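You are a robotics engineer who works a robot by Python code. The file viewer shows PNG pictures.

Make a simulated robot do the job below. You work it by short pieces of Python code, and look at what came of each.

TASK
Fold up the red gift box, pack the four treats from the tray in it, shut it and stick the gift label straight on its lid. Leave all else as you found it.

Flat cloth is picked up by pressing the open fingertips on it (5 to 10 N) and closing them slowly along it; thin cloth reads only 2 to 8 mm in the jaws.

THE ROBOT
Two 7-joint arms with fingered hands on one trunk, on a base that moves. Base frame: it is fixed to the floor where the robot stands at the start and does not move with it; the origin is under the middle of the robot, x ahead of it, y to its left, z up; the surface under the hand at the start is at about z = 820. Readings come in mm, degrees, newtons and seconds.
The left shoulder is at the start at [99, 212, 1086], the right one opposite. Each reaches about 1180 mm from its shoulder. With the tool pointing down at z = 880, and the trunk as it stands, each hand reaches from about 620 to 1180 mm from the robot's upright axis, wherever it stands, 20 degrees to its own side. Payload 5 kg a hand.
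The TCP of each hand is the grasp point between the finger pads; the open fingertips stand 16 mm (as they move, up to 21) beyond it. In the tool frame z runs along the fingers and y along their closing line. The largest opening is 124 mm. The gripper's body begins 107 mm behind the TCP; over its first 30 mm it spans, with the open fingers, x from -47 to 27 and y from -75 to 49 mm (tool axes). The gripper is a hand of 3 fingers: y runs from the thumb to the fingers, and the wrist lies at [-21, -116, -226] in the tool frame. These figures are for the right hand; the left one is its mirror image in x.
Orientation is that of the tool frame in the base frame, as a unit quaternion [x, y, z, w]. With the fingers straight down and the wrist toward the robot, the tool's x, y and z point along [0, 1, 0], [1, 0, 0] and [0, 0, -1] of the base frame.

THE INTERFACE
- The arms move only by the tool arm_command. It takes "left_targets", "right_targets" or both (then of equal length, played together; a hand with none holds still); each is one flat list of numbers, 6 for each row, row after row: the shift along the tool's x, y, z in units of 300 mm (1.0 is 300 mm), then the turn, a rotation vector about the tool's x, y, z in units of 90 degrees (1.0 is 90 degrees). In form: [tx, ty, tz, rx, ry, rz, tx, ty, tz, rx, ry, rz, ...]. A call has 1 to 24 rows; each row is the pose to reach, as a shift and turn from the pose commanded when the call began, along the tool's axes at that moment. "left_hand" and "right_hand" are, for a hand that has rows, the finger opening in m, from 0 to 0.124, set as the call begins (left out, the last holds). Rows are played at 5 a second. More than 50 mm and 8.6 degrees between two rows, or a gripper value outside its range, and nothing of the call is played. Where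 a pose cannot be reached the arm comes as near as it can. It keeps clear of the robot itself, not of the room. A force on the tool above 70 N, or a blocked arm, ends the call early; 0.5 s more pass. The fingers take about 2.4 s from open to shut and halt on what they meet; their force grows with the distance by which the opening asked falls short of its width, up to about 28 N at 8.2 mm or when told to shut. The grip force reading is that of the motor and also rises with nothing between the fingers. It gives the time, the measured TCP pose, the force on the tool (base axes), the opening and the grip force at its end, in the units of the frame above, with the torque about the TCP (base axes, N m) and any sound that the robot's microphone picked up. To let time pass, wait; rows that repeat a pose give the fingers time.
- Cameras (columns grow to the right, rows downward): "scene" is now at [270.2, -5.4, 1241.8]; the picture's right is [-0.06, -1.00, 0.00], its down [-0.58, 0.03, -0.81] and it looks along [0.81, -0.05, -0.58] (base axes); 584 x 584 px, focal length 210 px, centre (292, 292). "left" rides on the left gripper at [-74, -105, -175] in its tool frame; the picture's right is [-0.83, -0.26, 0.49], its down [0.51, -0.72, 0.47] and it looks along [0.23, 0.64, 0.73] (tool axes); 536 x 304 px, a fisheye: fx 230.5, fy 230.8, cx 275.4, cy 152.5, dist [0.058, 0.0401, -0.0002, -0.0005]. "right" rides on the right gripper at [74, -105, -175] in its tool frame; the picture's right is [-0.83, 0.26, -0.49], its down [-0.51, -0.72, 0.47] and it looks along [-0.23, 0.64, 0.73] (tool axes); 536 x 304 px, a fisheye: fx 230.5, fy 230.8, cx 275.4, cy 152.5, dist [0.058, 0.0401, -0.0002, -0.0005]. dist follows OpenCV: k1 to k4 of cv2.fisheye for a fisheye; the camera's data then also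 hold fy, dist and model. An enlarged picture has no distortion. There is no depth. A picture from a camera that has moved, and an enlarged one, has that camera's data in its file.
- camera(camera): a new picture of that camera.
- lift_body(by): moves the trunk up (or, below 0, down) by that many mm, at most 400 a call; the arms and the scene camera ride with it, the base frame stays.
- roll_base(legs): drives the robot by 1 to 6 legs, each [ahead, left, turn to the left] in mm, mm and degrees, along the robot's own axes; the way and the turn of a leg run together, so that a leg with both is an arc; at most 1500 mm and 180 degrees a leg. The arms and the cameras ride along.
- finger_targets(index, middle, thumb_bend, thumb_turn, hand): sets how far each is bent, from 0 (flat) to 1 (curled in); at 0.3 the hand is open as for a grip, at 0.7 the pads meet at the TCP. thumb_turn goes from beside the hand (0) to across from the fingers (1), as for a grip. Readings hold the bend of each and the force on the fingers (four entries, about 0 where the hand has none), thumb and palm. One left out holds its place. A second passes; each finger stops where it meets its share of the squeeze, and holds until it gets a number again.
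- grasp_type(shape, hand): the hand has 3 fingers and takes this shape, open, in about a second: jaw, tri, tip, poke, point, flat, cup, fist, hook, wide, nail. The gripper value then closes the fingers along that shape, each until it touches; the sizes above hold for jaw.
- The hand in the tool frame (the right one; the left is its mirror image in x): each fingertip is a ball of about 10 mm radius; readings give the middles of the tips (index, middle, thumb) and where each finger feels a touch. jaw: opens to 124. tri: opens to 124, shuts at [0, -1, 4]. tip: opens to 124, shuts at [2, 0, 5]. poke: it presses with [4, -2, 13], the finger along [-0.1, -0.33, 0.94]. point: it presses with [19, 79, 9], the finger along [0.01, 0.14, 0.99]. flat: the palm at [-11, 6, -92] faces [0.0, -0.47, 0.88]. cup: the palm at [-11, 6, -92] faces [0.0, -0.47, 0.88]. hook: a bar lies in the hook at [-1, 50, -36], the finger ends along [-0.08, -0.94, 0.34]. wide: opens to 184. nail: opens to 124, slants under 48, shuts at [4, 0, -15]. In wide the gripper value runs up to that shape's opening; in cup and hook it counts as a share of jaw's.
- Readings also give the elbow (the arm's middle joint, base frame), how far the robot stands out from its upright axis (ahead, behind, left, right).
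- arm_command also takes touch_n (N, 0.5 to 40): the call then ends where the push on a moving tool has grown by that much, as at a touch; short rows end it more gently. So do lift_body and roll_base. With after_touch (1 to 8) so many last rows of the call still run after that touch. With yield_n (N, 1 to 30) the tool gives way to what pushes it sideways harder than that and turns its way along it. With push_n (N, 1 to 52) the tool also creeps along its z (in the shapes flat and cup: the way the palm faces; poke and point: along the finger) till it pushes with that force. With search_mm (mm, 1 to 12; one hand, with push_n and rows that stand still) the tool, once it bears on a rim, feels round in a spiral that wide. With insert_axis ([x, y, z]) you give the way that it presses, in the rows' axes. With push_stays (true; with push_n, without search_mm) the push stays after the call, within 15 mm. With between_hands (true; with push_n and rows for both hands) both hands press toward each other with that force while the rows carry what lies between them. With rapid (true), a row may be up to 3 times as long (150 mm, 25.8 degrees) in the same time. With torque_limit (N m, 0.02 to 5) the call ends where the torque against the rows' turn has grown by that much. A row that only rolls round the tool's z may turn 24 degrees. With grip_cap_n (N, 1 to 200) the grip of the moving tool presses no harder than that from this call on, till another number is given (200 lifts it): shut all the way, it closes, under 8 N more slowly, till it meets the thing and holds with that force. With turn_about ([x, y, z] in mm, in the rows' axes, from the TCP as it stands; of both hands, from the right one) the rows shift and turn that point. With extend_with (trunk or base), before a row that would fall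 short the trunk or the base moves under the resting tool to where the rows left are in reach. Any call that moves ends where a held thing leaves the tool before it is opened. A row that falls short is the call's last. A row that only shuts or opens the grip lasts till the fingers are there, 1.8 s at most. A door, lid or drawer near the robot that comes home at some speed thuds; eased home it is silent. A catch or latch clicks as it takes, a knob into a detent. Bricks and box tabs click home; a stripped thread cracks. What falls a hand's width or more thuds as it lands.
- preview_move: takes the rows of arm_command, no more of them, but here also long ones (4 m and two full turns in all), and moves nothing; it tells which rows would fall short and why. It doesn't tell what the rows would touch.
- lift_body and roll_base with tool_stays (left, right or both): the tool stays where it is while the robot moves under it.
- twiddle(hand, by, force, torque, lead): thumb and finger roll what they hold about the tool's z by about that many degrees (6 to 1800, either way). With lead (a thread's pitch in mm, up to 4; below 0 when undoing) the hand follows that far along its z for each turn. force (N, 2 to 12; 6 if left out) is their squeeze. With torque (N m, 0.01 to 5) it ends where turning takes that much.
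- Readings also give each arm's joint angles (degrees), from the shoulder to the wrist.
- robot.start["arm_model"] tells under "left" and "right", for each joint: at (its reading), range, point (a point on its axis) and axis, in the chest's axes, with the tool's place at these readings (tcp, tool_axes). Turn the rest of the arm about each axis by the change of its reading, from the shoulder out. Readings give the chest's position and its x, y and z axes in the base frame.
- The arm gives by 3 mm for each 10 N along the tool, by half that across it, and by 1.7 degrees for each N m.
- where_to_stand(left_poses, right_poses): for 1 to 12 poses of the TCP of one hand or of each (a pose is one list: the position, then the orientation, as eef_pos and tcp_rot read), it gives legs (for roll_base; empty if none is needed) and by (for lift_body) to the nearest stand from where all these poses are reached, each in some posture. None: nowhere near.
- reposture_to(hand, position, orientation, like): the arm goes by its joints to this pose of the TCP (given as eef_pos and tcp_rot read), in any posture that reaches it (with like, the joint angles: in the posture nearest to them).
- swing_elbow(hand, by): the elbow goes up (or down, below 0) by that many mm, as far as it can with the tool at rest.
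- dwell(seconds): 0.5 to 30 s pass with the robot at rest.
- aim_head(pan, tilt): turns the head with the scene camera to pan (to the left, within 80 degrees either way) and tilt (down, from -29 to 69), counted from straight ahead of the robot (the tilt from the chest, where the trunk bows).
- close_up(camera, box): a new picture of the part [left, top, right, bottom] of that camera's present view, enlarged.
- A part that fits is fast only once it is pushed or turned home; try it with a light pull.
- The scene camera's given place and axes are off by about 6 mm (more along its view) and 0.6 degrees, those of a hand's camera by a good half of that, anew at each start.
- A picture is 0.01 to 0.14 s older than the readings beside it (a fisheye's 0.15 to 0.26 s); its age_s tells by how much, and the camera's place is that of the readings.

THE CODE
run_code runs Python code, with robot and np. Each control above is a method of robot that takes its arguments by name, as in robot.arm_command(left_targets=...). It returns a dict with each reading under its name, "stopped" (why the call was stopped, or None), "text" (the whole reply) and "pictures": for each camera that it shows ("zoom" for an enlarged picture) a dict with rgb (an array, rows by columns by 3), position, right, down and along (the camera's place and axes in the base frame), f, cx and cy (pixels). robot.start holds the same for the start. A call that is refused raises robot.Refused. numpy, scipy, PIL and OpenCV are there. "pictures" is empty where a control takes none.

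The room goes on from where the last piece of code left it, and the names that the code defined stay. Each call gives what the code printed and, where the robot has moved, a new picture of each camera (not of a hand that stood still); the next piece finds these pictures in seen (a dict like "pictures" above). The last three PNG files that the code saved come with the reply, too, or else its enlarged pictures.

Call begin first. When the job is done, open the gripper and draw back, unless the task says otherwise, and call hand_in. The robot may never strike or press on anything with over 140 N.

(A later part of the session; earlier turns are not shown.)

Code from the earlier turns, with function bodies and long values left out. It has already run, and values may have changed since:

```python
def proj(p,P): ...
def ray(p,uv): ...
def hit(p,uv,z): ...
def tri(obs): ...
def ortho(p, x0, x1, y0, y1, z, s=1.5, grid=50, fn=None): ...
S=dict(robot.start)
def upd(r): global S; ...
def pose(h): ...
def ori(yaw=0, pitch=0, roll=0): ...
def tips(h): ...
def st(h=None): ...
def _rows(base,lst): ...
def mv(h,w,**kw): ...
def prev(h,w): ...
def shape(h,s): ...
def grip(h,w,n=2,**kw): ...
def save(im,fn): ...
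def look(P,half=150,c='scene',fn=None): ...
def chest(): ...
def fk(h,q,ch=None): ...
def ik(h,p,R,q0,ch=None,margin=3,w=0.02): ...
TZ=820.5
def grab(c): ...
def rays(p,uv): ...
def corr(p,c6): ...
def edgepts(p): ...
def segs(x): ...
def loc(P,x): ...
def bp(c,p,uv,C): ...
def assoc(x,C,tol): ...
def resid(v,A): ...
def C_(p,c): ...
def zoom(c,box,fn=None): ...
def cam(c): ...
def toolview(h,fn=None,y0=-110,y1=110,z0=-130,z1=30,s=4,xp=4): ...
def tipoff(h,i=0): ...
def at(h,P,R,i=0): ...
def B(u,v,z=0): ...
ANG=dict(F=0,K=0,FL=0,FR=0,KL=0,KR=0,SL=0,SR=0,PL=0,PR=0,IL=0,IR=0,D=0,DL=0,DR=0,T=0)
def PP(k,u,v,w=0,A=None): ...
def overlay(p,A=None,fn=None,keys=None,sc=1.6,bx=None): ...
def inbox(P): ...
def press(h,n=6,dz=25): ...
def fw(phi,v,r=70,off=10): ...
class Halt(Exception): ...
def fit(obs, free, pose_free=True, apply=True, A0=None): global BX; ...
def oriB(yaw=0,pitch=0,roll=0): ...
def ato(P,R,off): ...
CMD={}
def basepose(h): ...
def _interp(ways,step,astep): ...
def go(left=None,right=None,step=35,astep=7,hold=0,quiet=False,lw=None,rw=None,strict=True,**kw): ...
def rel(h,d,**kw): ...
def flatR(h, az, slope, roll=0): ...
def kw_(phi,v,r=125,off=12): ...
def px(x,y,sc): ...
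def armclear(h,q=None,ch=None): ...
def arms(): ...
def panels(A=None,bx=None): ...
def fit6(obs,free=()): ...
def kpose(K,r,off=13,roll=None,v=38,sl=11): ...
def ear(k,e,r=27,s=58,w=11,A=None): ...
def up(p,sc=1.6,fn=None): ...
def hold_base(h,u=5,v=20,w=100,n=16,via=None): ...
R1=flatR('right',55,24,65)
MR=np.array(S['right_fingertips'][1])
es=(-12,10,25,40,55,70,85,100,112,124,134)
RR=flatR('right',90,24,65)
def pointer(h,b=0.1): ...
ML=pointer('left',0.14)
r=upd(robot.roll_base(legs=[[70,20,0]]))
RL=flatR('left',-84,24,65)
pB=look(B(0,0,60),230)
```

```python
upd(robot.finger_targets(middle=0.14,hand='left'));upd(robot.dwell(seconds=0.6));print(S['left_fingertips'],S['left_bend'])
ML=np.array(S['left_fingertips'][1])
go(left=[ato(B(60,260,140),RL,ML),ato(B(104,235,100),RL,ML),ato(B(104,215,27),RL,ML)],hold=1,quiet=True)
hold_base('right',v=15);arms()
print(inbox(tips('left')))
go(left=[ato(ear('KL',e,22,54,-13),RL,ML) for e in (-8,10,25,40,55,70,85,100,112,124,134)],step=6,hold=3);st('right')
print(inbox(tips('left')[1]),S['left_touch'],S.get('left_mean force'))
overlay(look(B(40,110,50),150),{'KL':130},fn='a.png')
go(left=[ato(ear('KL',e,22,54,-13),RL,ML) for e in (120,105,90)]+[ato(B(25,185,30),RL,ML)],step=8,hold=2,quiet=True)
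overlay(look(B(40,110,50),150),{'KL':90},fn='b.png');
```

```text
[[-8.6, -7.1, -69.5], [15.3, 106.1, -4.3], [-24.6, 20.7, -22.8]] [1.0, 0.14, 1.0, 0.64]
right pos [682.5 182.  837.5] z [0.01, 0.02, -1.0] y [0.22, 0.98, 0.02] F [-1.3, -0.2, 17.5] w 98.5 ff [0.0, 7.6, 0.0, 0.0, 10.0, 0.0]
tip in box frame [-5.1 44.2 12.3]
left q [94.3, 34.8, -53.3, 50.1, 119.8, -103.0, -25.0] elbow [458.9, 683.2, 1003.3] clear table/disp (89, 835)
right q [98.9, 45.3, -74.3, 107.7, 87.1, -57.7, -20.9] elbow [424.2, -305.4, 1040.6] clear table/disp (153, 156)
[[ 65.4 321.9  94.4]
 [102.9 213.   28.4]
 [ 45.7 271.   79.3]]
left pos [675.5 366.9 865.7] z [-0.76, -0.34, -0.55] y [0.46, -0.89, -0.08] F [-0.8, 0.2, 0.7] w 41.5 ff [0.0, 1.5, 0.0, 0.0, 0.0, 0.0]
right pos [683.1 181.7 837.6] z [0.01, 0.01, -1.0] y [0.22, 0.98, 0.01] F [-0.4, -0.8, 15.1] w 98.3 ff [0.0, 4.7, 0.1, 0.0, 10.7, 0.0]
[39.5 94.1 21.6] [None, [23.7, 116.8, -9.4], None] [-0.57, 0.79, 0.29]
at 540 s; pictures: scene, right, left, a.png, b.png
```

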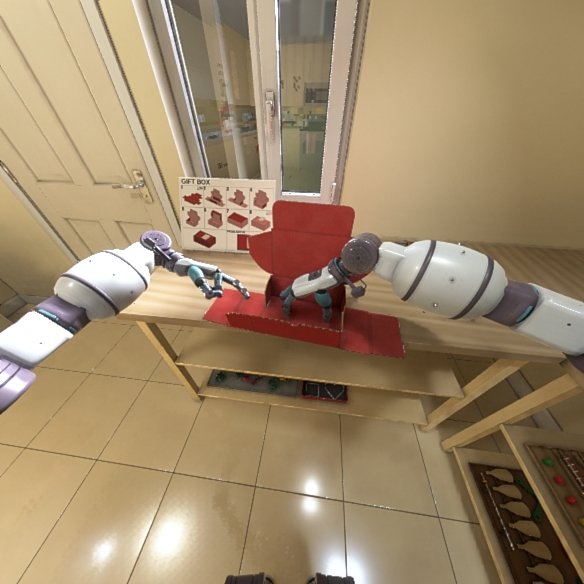

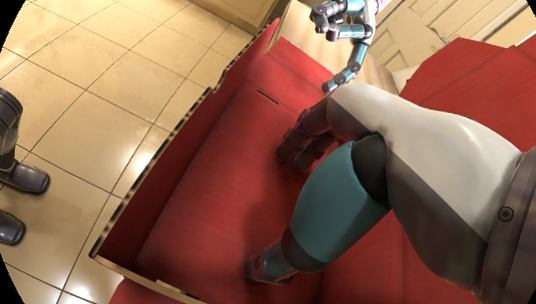

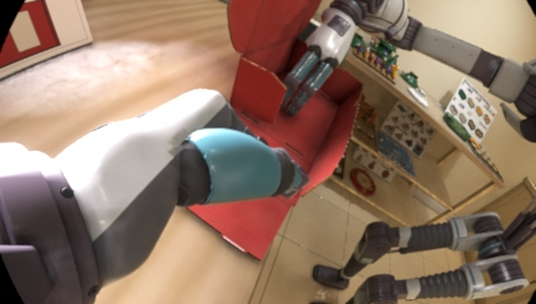

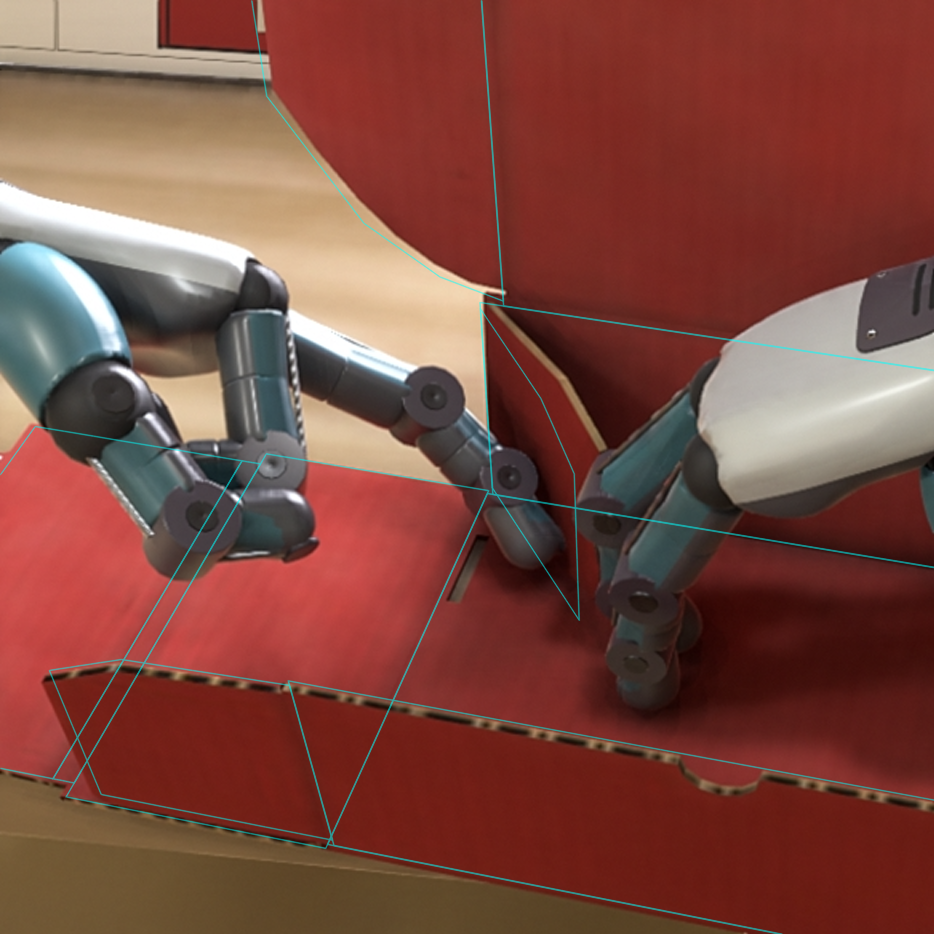

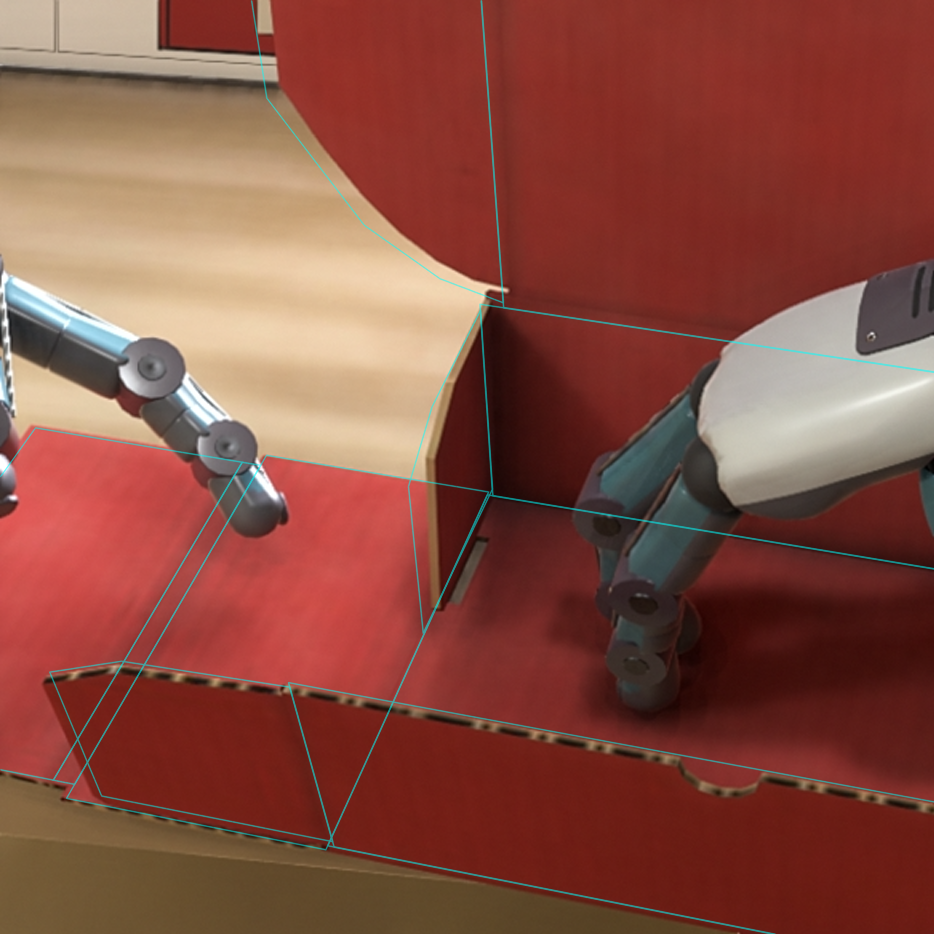

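```python
ANG.update(KL=95,K=85,F=83)
R1=flatR('left',-55,24,65)
go(left=[ato(B(10,230,60),RL,ML),ato(B(-40,240,120),flatR('left',-72,24,65),ML),ato(B(-125,215,110),R1,ML)],step=22,quiet=True)
upd(robot.finger_targets(middle=0.05,hand='left'));upd(robot.dwell(seconds=0.7));print(S['left_fingertips'])
ML=np.array(S['left_fingertips'][1])
go(left=[ato(B(-112,175,26),R1,ML)],step=20,hold=2);arms()
es=(-12,10,25,40,55,70,85,100,112,122,131)
go(left=[ato(ear('FL',e,22,54,-13),flatR('left',-np.interp(e,[10,60,134],[55,70,98]),24,65),ML) for e in es],step=6,astep=4,hold=3);st('right')
print(inbox(tips('left')),S['left_touch'],S.get('left_mean force'))
overlay(look(B(-30,110,50),150),{'FL':130},fn='a.png')
RL=flatR('left',-90,24,65)
go(left=[ato(ear('FL',e,22,54,-13),RL,ML) for e in (118,105,90)]+[ato(B(-20,200,35),RL,ML)],step=8,hold=2,quiet=True)
overlay(look(B(-30,110,50),150),{'FL':90},fn='b.png');
```

```text
[[-8.6, -7.1, -69.5], [15.1, 122.1, -15.4], [-24.6, 20.7, -22.8]]
left pos [499.3 440.5 860.2] z [-0.5, -0.67, -0.55] y [0.83, -0.55, -0.08] F [-0.2, -1.3, 0.2] w 41.5 ff [0.0, 0.0, 0.0, 0.1, 0.0, 0.1]
left q [58.7, 79.2, -46.8, 119.0, 132.4, -46.2, -5.4] elbow [159.9, 900.6, 1080.4] clear table/disp (177, 872)
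right q [99.0, 45.3, -74.3, 107.8, 86.8, -57.9, -20.5] elbow [425.2, -301.9, 1039.0] clear table/disp (153, 156)
left pos [620.6 408.6 867.5] z [-0.82, -0.17, -0.55] y [0.26, -0.96, -0.09] F [0.6, 0.7, -0.2] w 41.5 ff [0.1, 0.8, 0.1, 0.0, 0.0, 0.0]
right pos [683.  181.8 837.6] z [0.01, 0.01, -1.0] y [0.22, 0.98, 0.01] F [0.0, -0.9, 15.0] w 98.8 ff [0.0, 4.8, 0.0, 0.1, 10.6, 0.0]
[[-60.8 219.6  93.2]
 [-31.2  89.6  43.5]
 [-90.8 174.   78.2]] [None, [-1.3, 136.2, -16.9], None] [0.69, 0.53, -0.19]
at 558 s; pictures: scene, left, a.png, b.png
```

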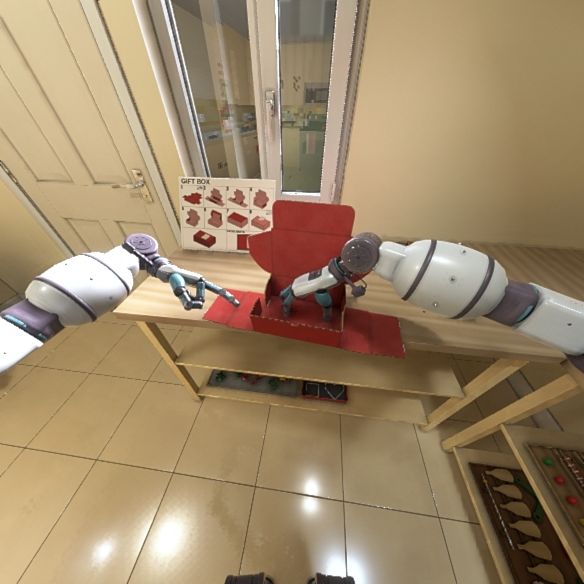

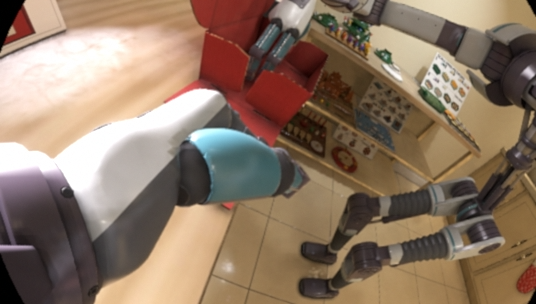

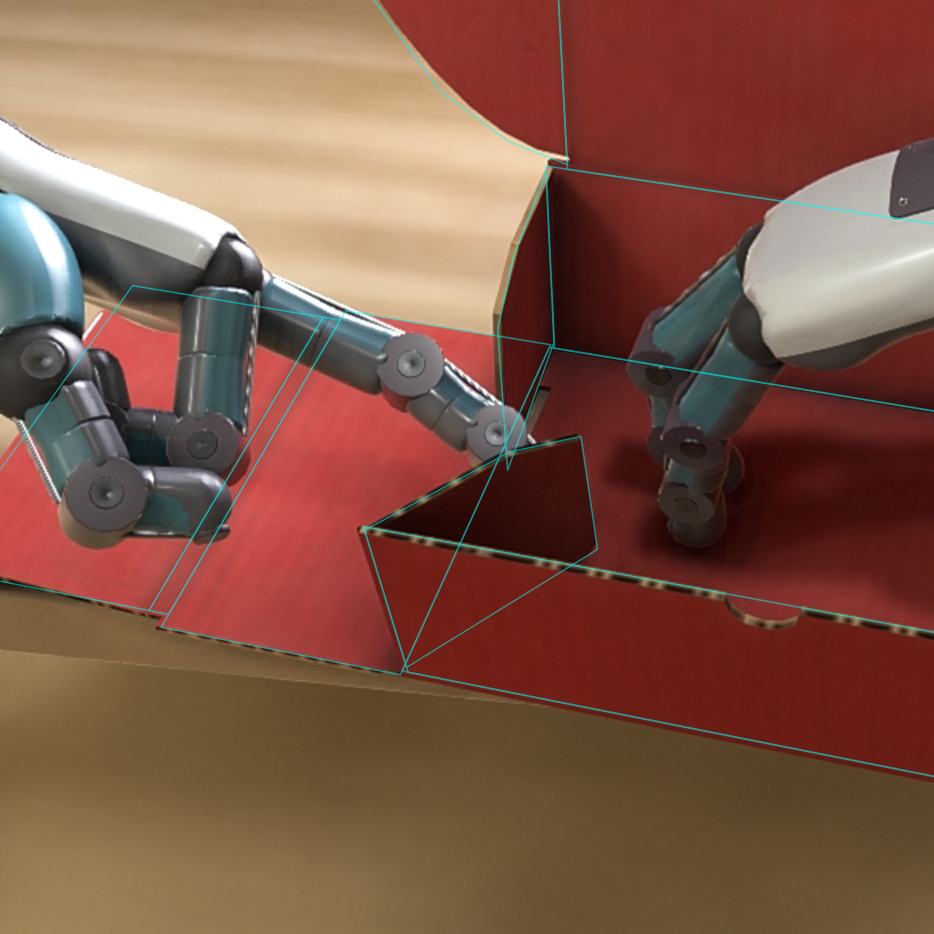

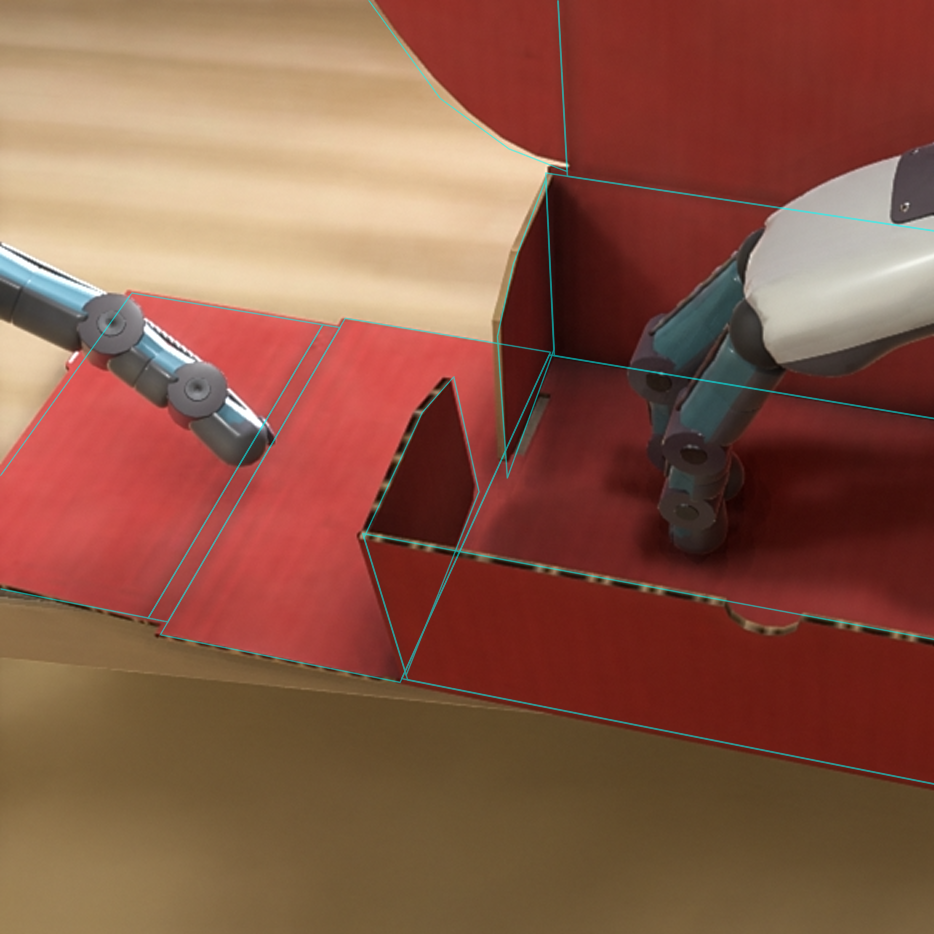

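```python
ANG.update(FL=90,F=82.5)
def pointer(h,b=0.1):
    shape(h,'fist');grip(h,0,n=3)
    for i in range(3): upd(robot.finger_targets(middle=b,hand=h))
    upd(robot.dwell(seconds=0.5))
    print(h,S[h+'_fingertips'],S[h+'_bend']);return np.array(S[h+'_fingertips'][1])
go(left=[ato(B(-40,270,150),flatR('left',-80,28,50),ML)],quiet=True)
go(right=[(pose('right')[0]+[0,0,140],oriB(90))],quiet=True)
go(left=[(B(-100,280,210),oriB(-75))],right=[(B(-90,-330,200),oriB(75))],quiet=True)
shape('left','jaw')
MR=pointer('right',0.06)
RR=flatR('right',75,20,50)
go(right=[ato(B(-58,-330,80),RR,MR),ato(B(-58,-325,-16),RR,MR)],hold=1);arms()
hold_base('left',u=8,v=45,w=80,n=18);print(inbox(tips('left')),inbox(tips('right')))
overlay(look(B(0,-130,40),250),fn='a.png');
```

```text
OFF right 7.7 0.8
right [[9.0, -5.5, -69.9], [-14.5, 77.7, -3.4], [25.7, 22.3, -23.0]] [1.0, 0.28, 0.87, 0.67]
right pos [ 486.2 -140.5  807.5] z [-0.33, 0.65, -0.68] y [0.82, 0.56, 0.13] F [-3.0, -1.9, 8.6] w 42.1 ff [0.0, 10.5, 0.0, 0.0, 0.0, 0.1]
left q [94.0, 59.2, -41.6, 106.7, 109.1, -89.9, -41.8] elbow [331.0, 831.7, 1068.2] clear table/disp (316, 874)
right q [82.4, 91.7, -82.1, 110.1, 158.0, -46.3, -52.0] elbow [108.9, -470.0, 1153.9] clear table/disp (85, 144)
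left pos [700.9 239.4 838.6] z [0.0, -0.01, -1.0] y [-0.22, -0.98, 0.01] F [-0.9, -1.4, 20.4] w 79.1 ff [0.0, 5.3, 0.0, 0.0, 14.0, 0.0]
tip in box frame [ 1.3 -5.1 13.7]
[[ 1.3 -5.1 13.7]
 [24.4 -3.3 14.4]
 [ 8.6 95.8 14.4]] [[ -97.4 -412.2   42.1]
 [ -19.4 -300.7    4.4]
 [-111.  -360.3   26.4]]
at 581 s; pictures: scene, right, left, a.png
```

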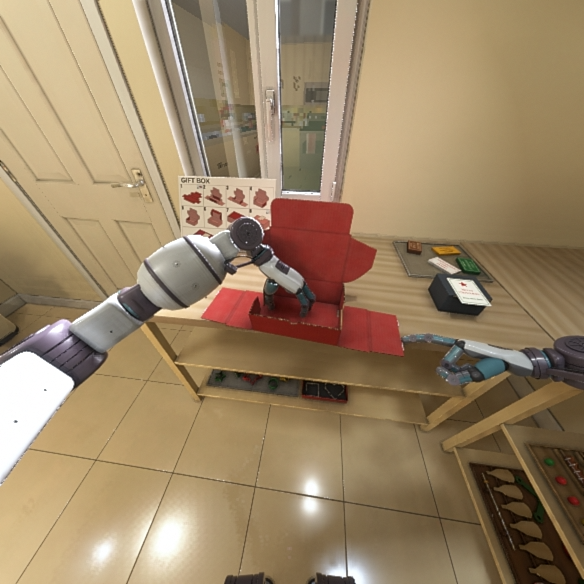

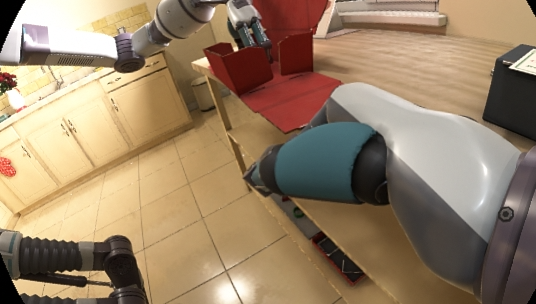

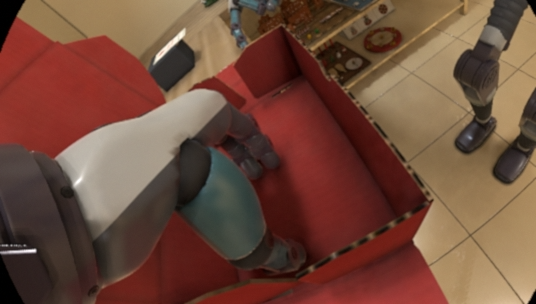

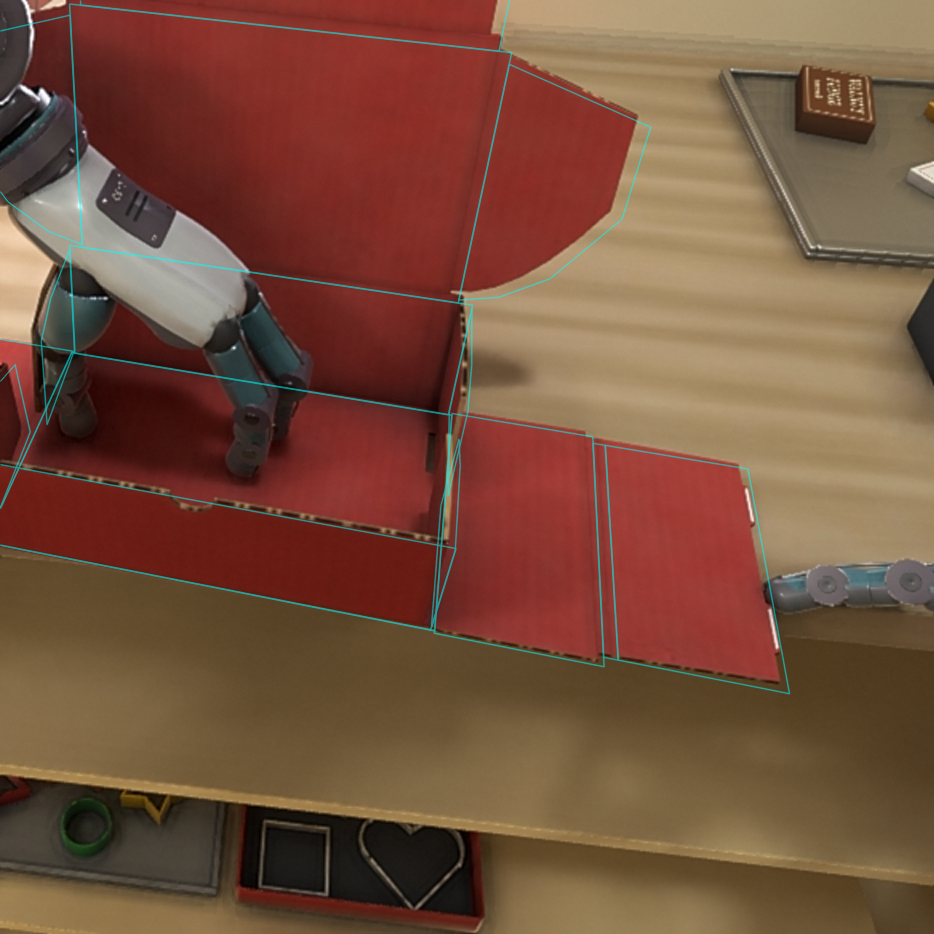

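```python
rel('right',(-15,-25,40),step=10,hold=3)
print(S['right_fingertips'],S['right_bend']);MR=np.array(S['right_fingertips'][1])
go(right=[ato(B(-62,-325,30),RR,MR),ato(B(-62,-325,-16),RR,MR)],step=12,hold=2);print(inbox(tips('right')));arms()
pB=look(B(0,-60,40),260);up(pB,fn='a.png');
```

```text
right pos [ 470.3 -166.8  846.3] z [-0.33, 0.65, -0.69] y [0.82, 0.56, 0.14] F [-0.5, -0.4, 0.4] w 42.1 ff [0.1, 0.0, 0.1, 0.0, 0.0, 0.0]
[[9.0, -5.5, -69.9], [-30.8, 117.9, -16.6], [25.8, 21.0, -23.6]] [1.0, 0.07, 1.0, 0.64]
right pos [ 433.1 -145.   804.1] z [-0.35, 0.64, -0.69] y [0.82, 0.56, 0.1] F [0.4, 0.0, -1.0] w 42.1 ff [0.2, 0.0, 0.0, 0.0, 0.0, 0.0]
[[-142.9 -427.2   37.6]
 [ -62.7 -324.8  -14.8]
 [-156.6 -375.7   20.6]]
left q [89.7, 31.9, -56.3, 95.1, 92.0, -81.4, -49.6] elbow [455.3, 662.5, 956.8] clear table/disp (124, 563)
right q [79.6, 96.8, -83.1, 114.9, 158.7, -45.4, -54.7] elbow [77.1, -467.6, 1181.6] clear table/disp (121, 193)
at 586 s; pictures: scene, right, a.png
```

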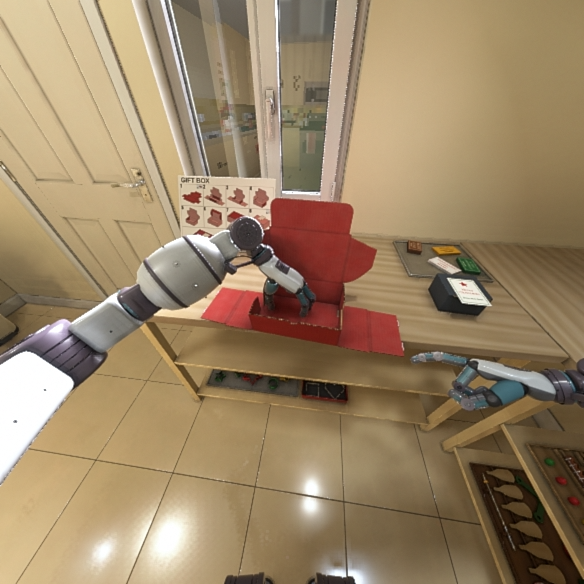

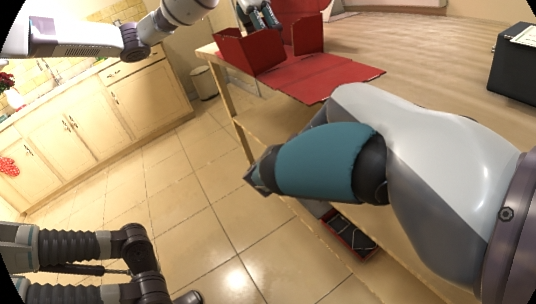

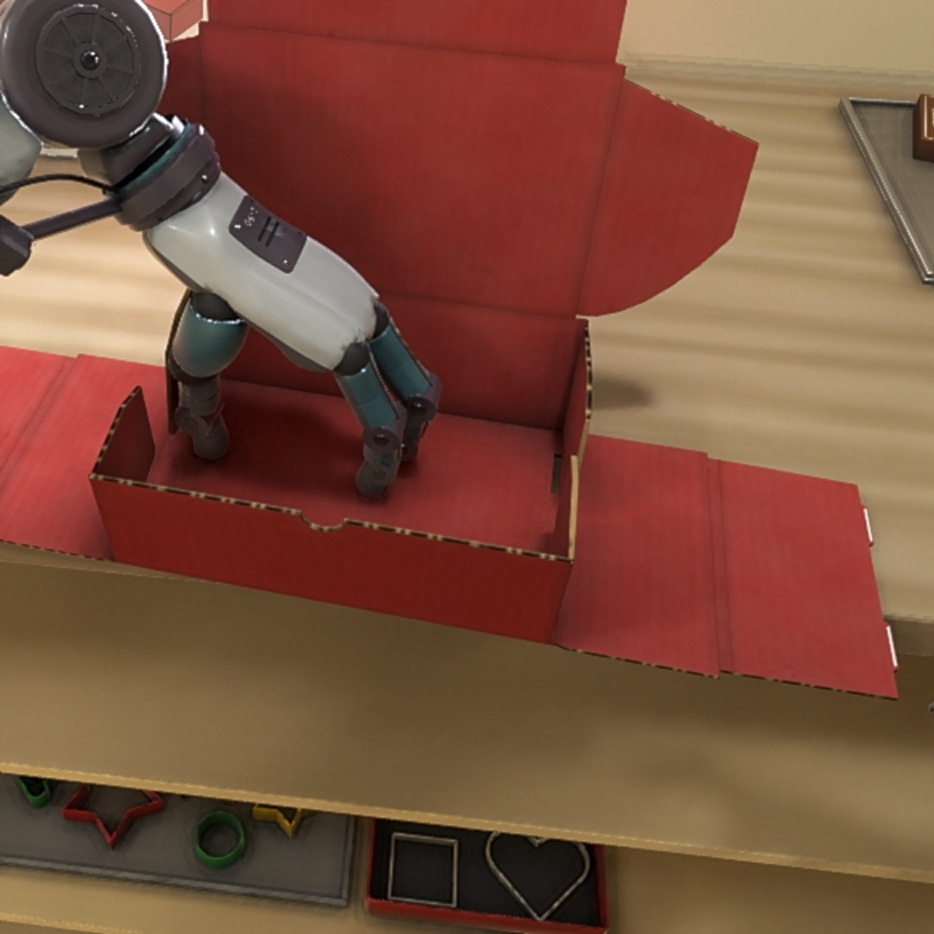

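```python
fit([(pB,1.6,[('IR',74,-291,857,485),('IR',-74,-291,898,698),('SR',-79.5,-204,719,675),('SR',79.5,-204,707,452),('SL',79.5,204,79,354),('DR',281,-183,759,145),('F',-148.5,0,322,529),('F',-159.5,119,92,476),('F',-159.5,-119,572,561),('B',41.5,-115.5,555,474)])],['K','F'])
upd(robot.aim_head(pan=-75,tilt=35));pS=cam('scene');save(up(pS,1.5),'a.png')
ortho(pS,-500,700,-1100,-300,TZ,0.75,grid=100,fn='b.png')
upd(robot.aim_head(pan=0,tilt=42));
```

```text
BX [683.9 201.6 -12.1] {'K': 83.0, 'F': 82.7} res [1.5 1.3 0.6 0.6 0.3 0.1 0.6 1.  0.5 0.7]
at 590 s; pictures: scene, a.png, b.png
```

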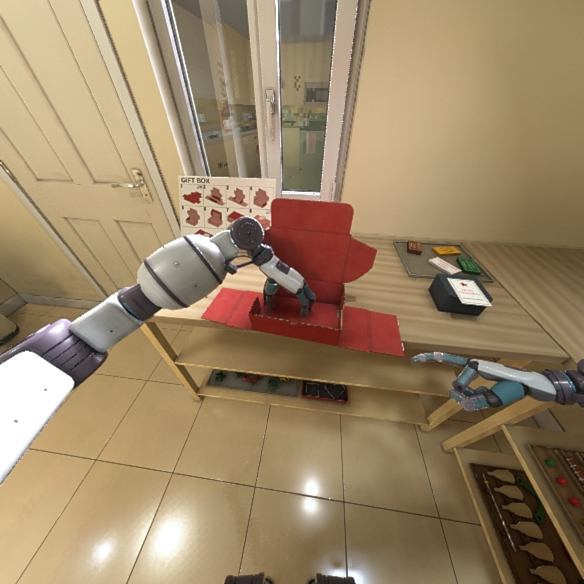

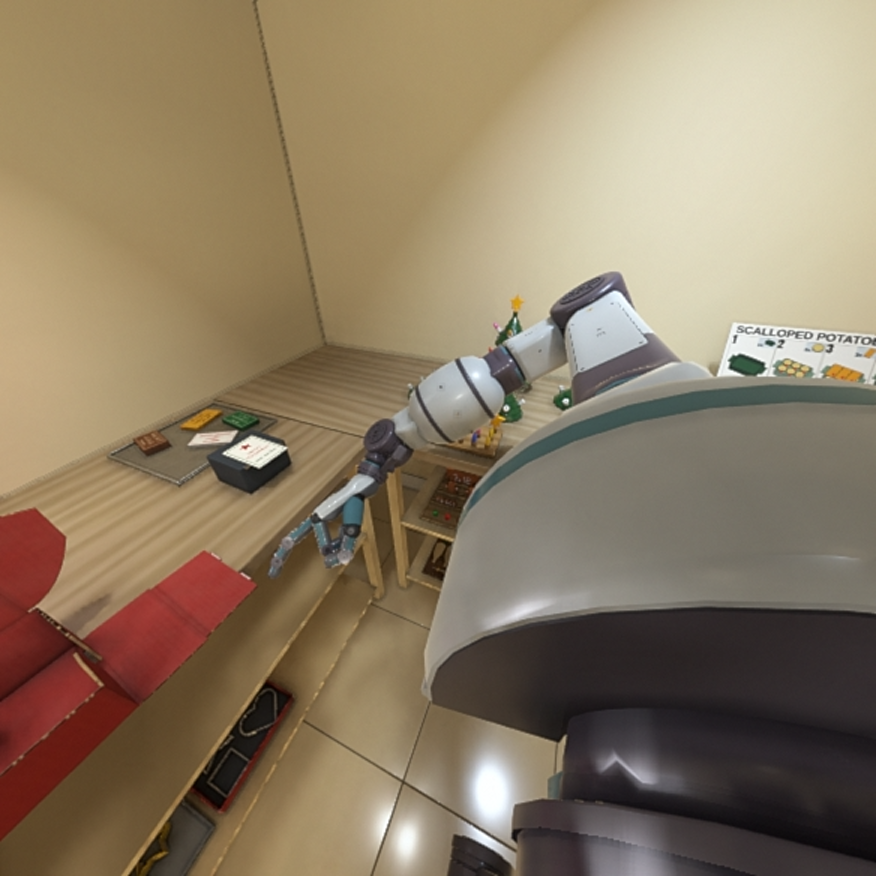

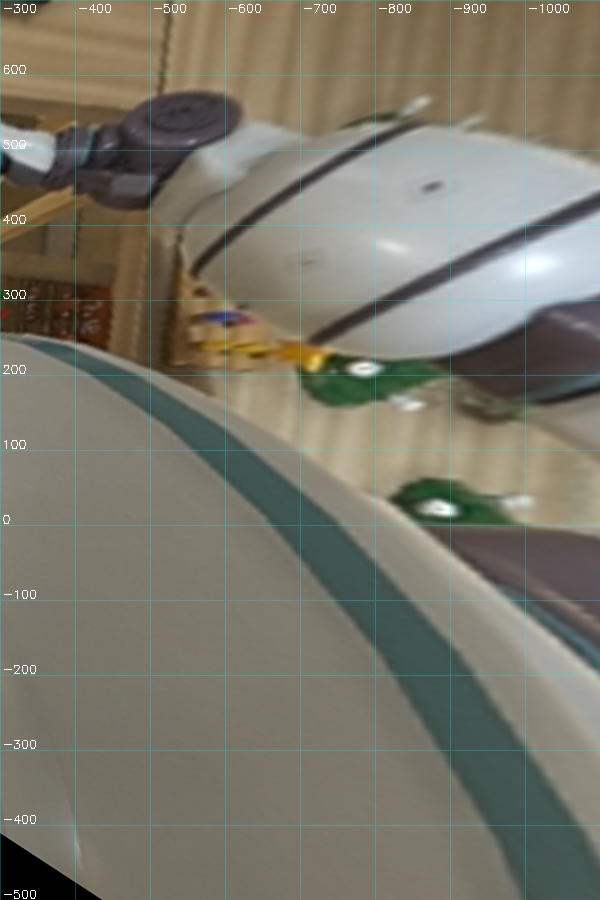

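```python
def sw(k,al,u,r=140,w=-13):
    sg=1 if k=='L' else -1
    return PP('S'+k,u,sg*(121+r),w,{'S'+k:al})
path=[ato(B(-60,-268,-14),RR,MR),ato(sw('R',6,-60,147),RR,MR),ato(sw('R',14,-55,145),RR,MR)]
for al,u in ((25,-35),(38,-15),(50,-5),(62,0)):
    path.append(ato(sw('R',al,u,142),flatR('right',np.interp(al,[14,50],[75,88]),np.interp(al,[14,50],[20,12]),50),MR))
go(right=path,step=8,astep=4,hold=3);st('left');print(inbox(tips('right')[1]),S['right_touch']);arms()
overlay(look(B(0,-130,70),200),{'SR':62},fn='a.png');
```

```text
right pos [538.8 -56.4 927.9] z [-0.47, 0.63, -0.62] y [0.67, 0.71, 0.22] F [0.6, -1.1, -1.4] w 42.1 ff [0.1, 0.9, 0.0, 0.1, 0.0, 0.0]
left pos [701.3 239.8 838. ] z [-0.0, -0.01, -1.0] y [-0.22, -0.98, 0.01] F [0.0, 1.4, 18.0] w 76.3 ff [2.8, 1.4, 0.0, 0.0, 13.3, 0.0]
[   0.  -198.4  117.7] [None, [-28.0, 126.7, -8.9], None]
left q [89.1, 31.9, -56.4, 94.8, 92.0, -81.2, -50.1] elbow [453.7, 663.4, 957.8] clear table/disp (125, 563)
right q [87.6, 81.4, -70.4, 108.8, 152.8, -58.6, -36.9] elbow [183.9, -455.9, 1122.3] clear table/disp (151, 108)
at 598 s; pictures: scene, right, left, a.png
```

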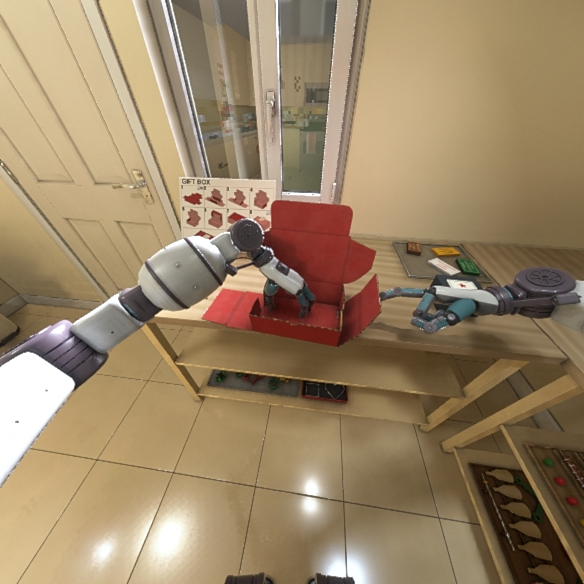

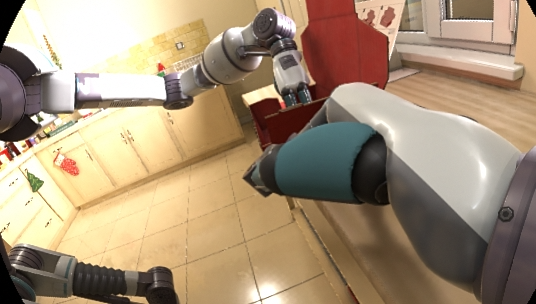

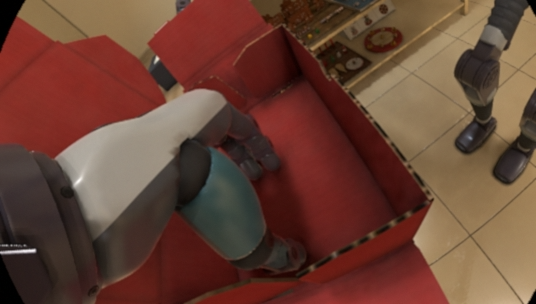

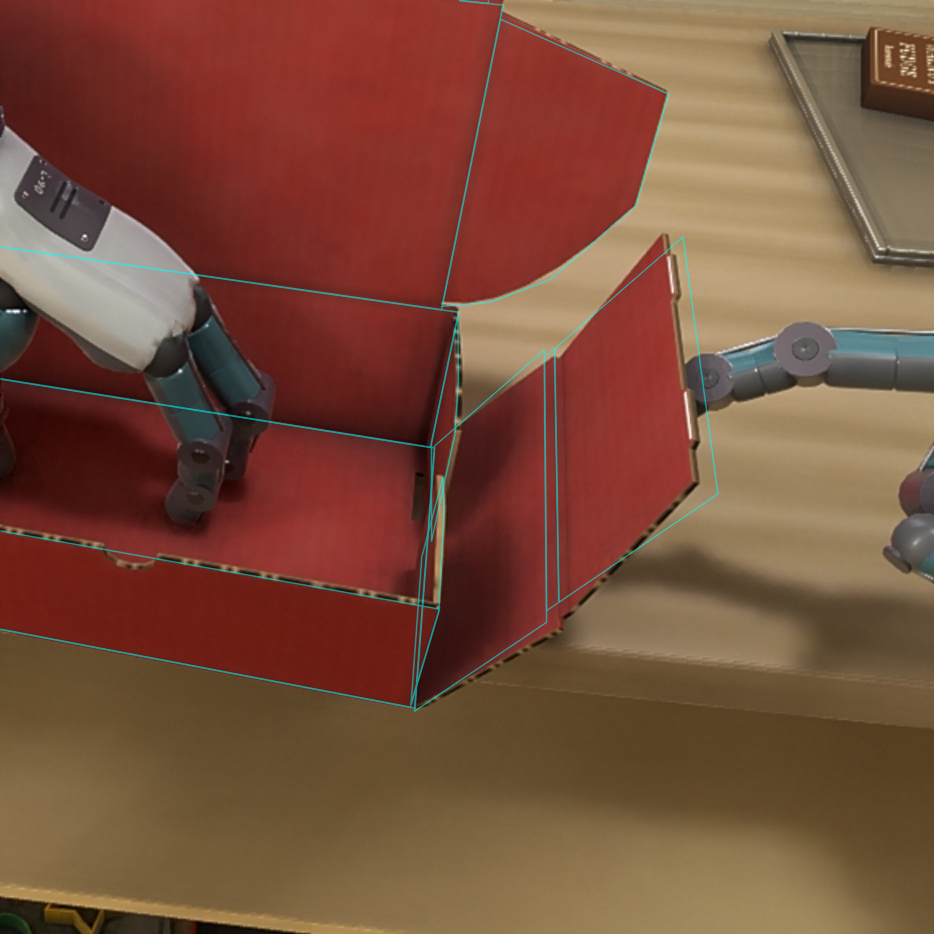

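```python
def ip(k,al,psi,u=0,r=58,w=-13,fp=0.5):
    sg=1 if k=='L' else -1
    return PP('I'+k,u,sg*(211+r),w,{'S'+k:al,'P'+k:psi*fp,'I'+k:psi*(1-fp)})
def ppose(al,psi): return ato(ip('R',al,psi),flatR('right',90,np.interp(al+psi,[70,110,180],[12,20,48]),50),MR)
go(right=[ppose(68,12),ppose(80,13),ppose(90,15),ppose(90,30),ppose(90,45)],step=7,astep=4,hold=3);st('left');print(inbox(tips('right')[1]),S['right_touch'],S.get('right_mean force'))
overlay(look(B(0,-110,90),150),{'SR':90,'PR':22,'IR':23},fn='a.png');
overlay(zoom('left',[130,0,330,130]),{'SR':90,'PR':22,'IR':23},fn='b.png');
```

```text
right pos [565.   49.7 977.3] z [-0.52, 0.4, -0.75] y [0.65, 0.76, -0.05] F [-0.2, -1.5, 1.1] w 42.1 ff [0.0, 1.7, 0.0, 0.1, 0.0, 0.1]
left pos [701.2 239.7 837.9] z [-0.0, -0.01, -1.0] y [-0.22, -0.98, 0.01] F [0.8, 1.2, 17.9] w 76.8 ff [2.8, 1.8, 0.0, 0.0, 13.0, 0.0]
[  0.4 -88.7 141.7] [None, [-31.8, 126.2, -9.4], None] [-0.59, -1.84, 0.65]
at 603 s; pictures: scene, right, a.png, b.png
```

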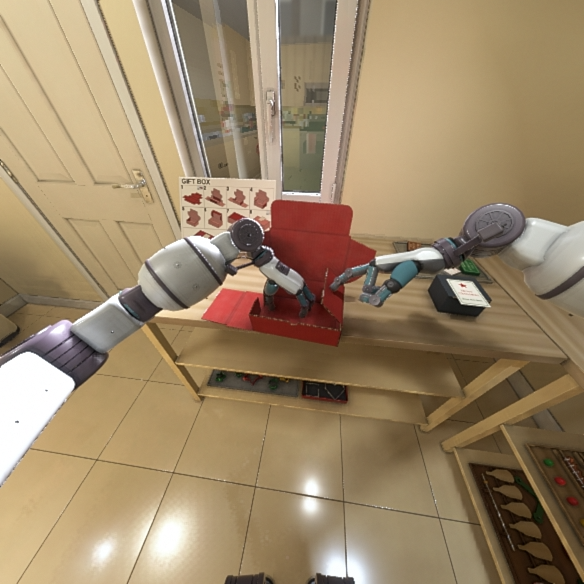

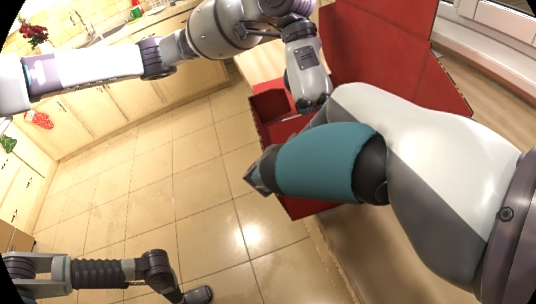

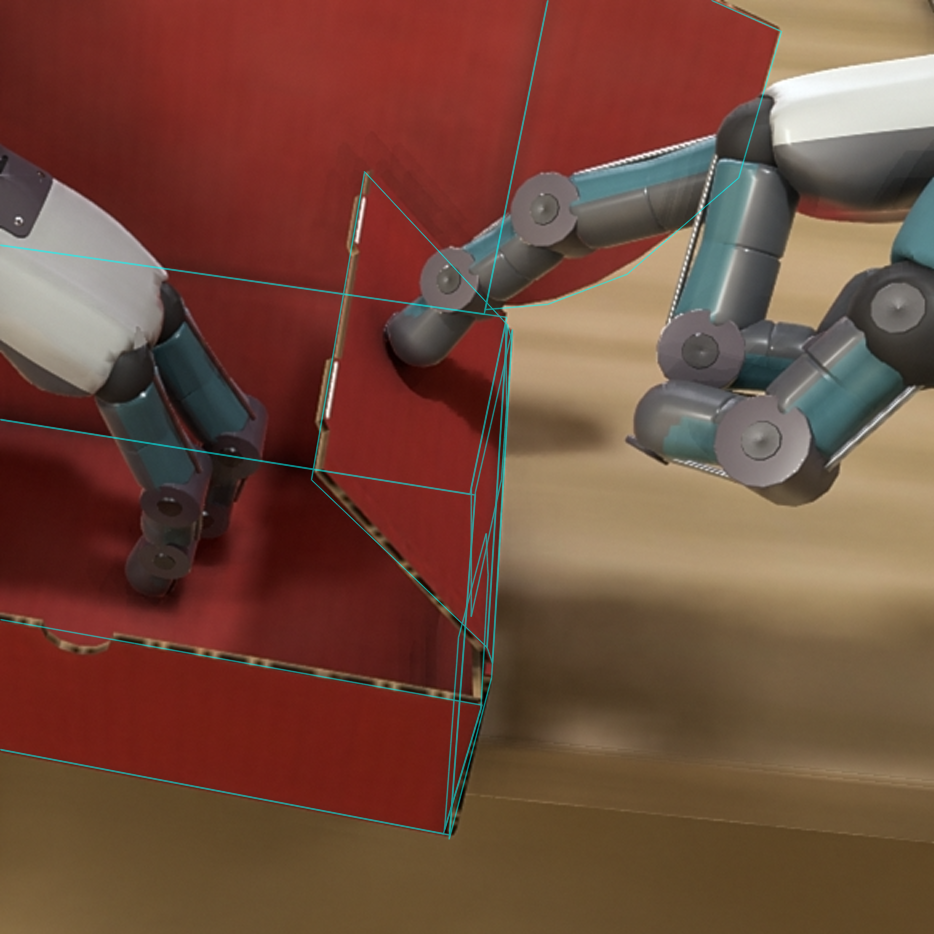

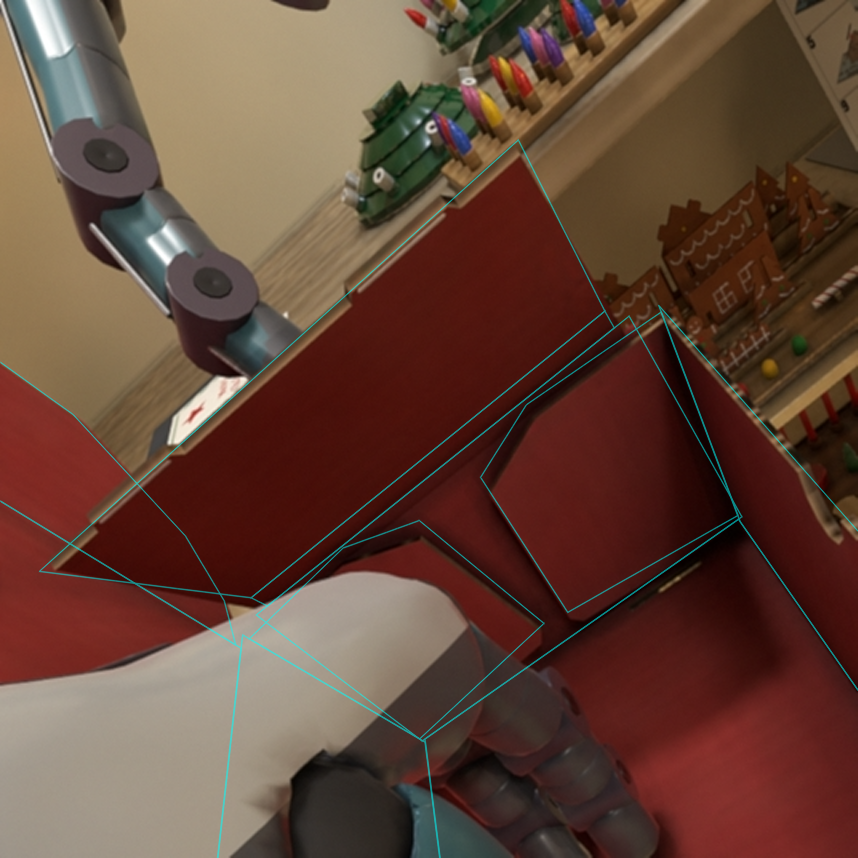

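```python
go(right=[ppose(90,60),ppose(90,75),ppose(90,90),ppose(90,105)],step=6,astep=4,hold=3);st('left');print(inbox(tips('right')),S['right_touch'],S.get('right_mean force'))
A={'SR':90,'PR':52,'IR':53}
overlay(look(B(0,-100,70),130),A,fn='a.png');
overlay(zoom('left',[130,0,330,130]),A,fn='b.png');
```

```text
right pos [573.7  88.3 950.6] z [-0.56, 0.17, -0.81] y [0.64, 0.7, -0.3] F [-1.2, -2.4, 7.9] w 42.1 ff [0.0, 6.7, 0.0, 0.0, 0.0, 0.1]
left pos [700.2 239.7 838.4] z [0.0, -0.01, -1.0] y [-0.22, -0.98, 0.01] F [0.1, 1.1, 18.8] w 76.8 ff [3.0, 9.6, 0.1, 0.1, 15.2, 0.0]
[[ -51.8 -136.6  193. ]
 [   2.   -54.5   93.4]
 [ -77.  -103.1  155.9]] [None, [-36.3, 127.3, -11.5], None] [-1.6, -2.66, 8.6]
at 606 s; pictures: scene, right, a.png, b.png
```

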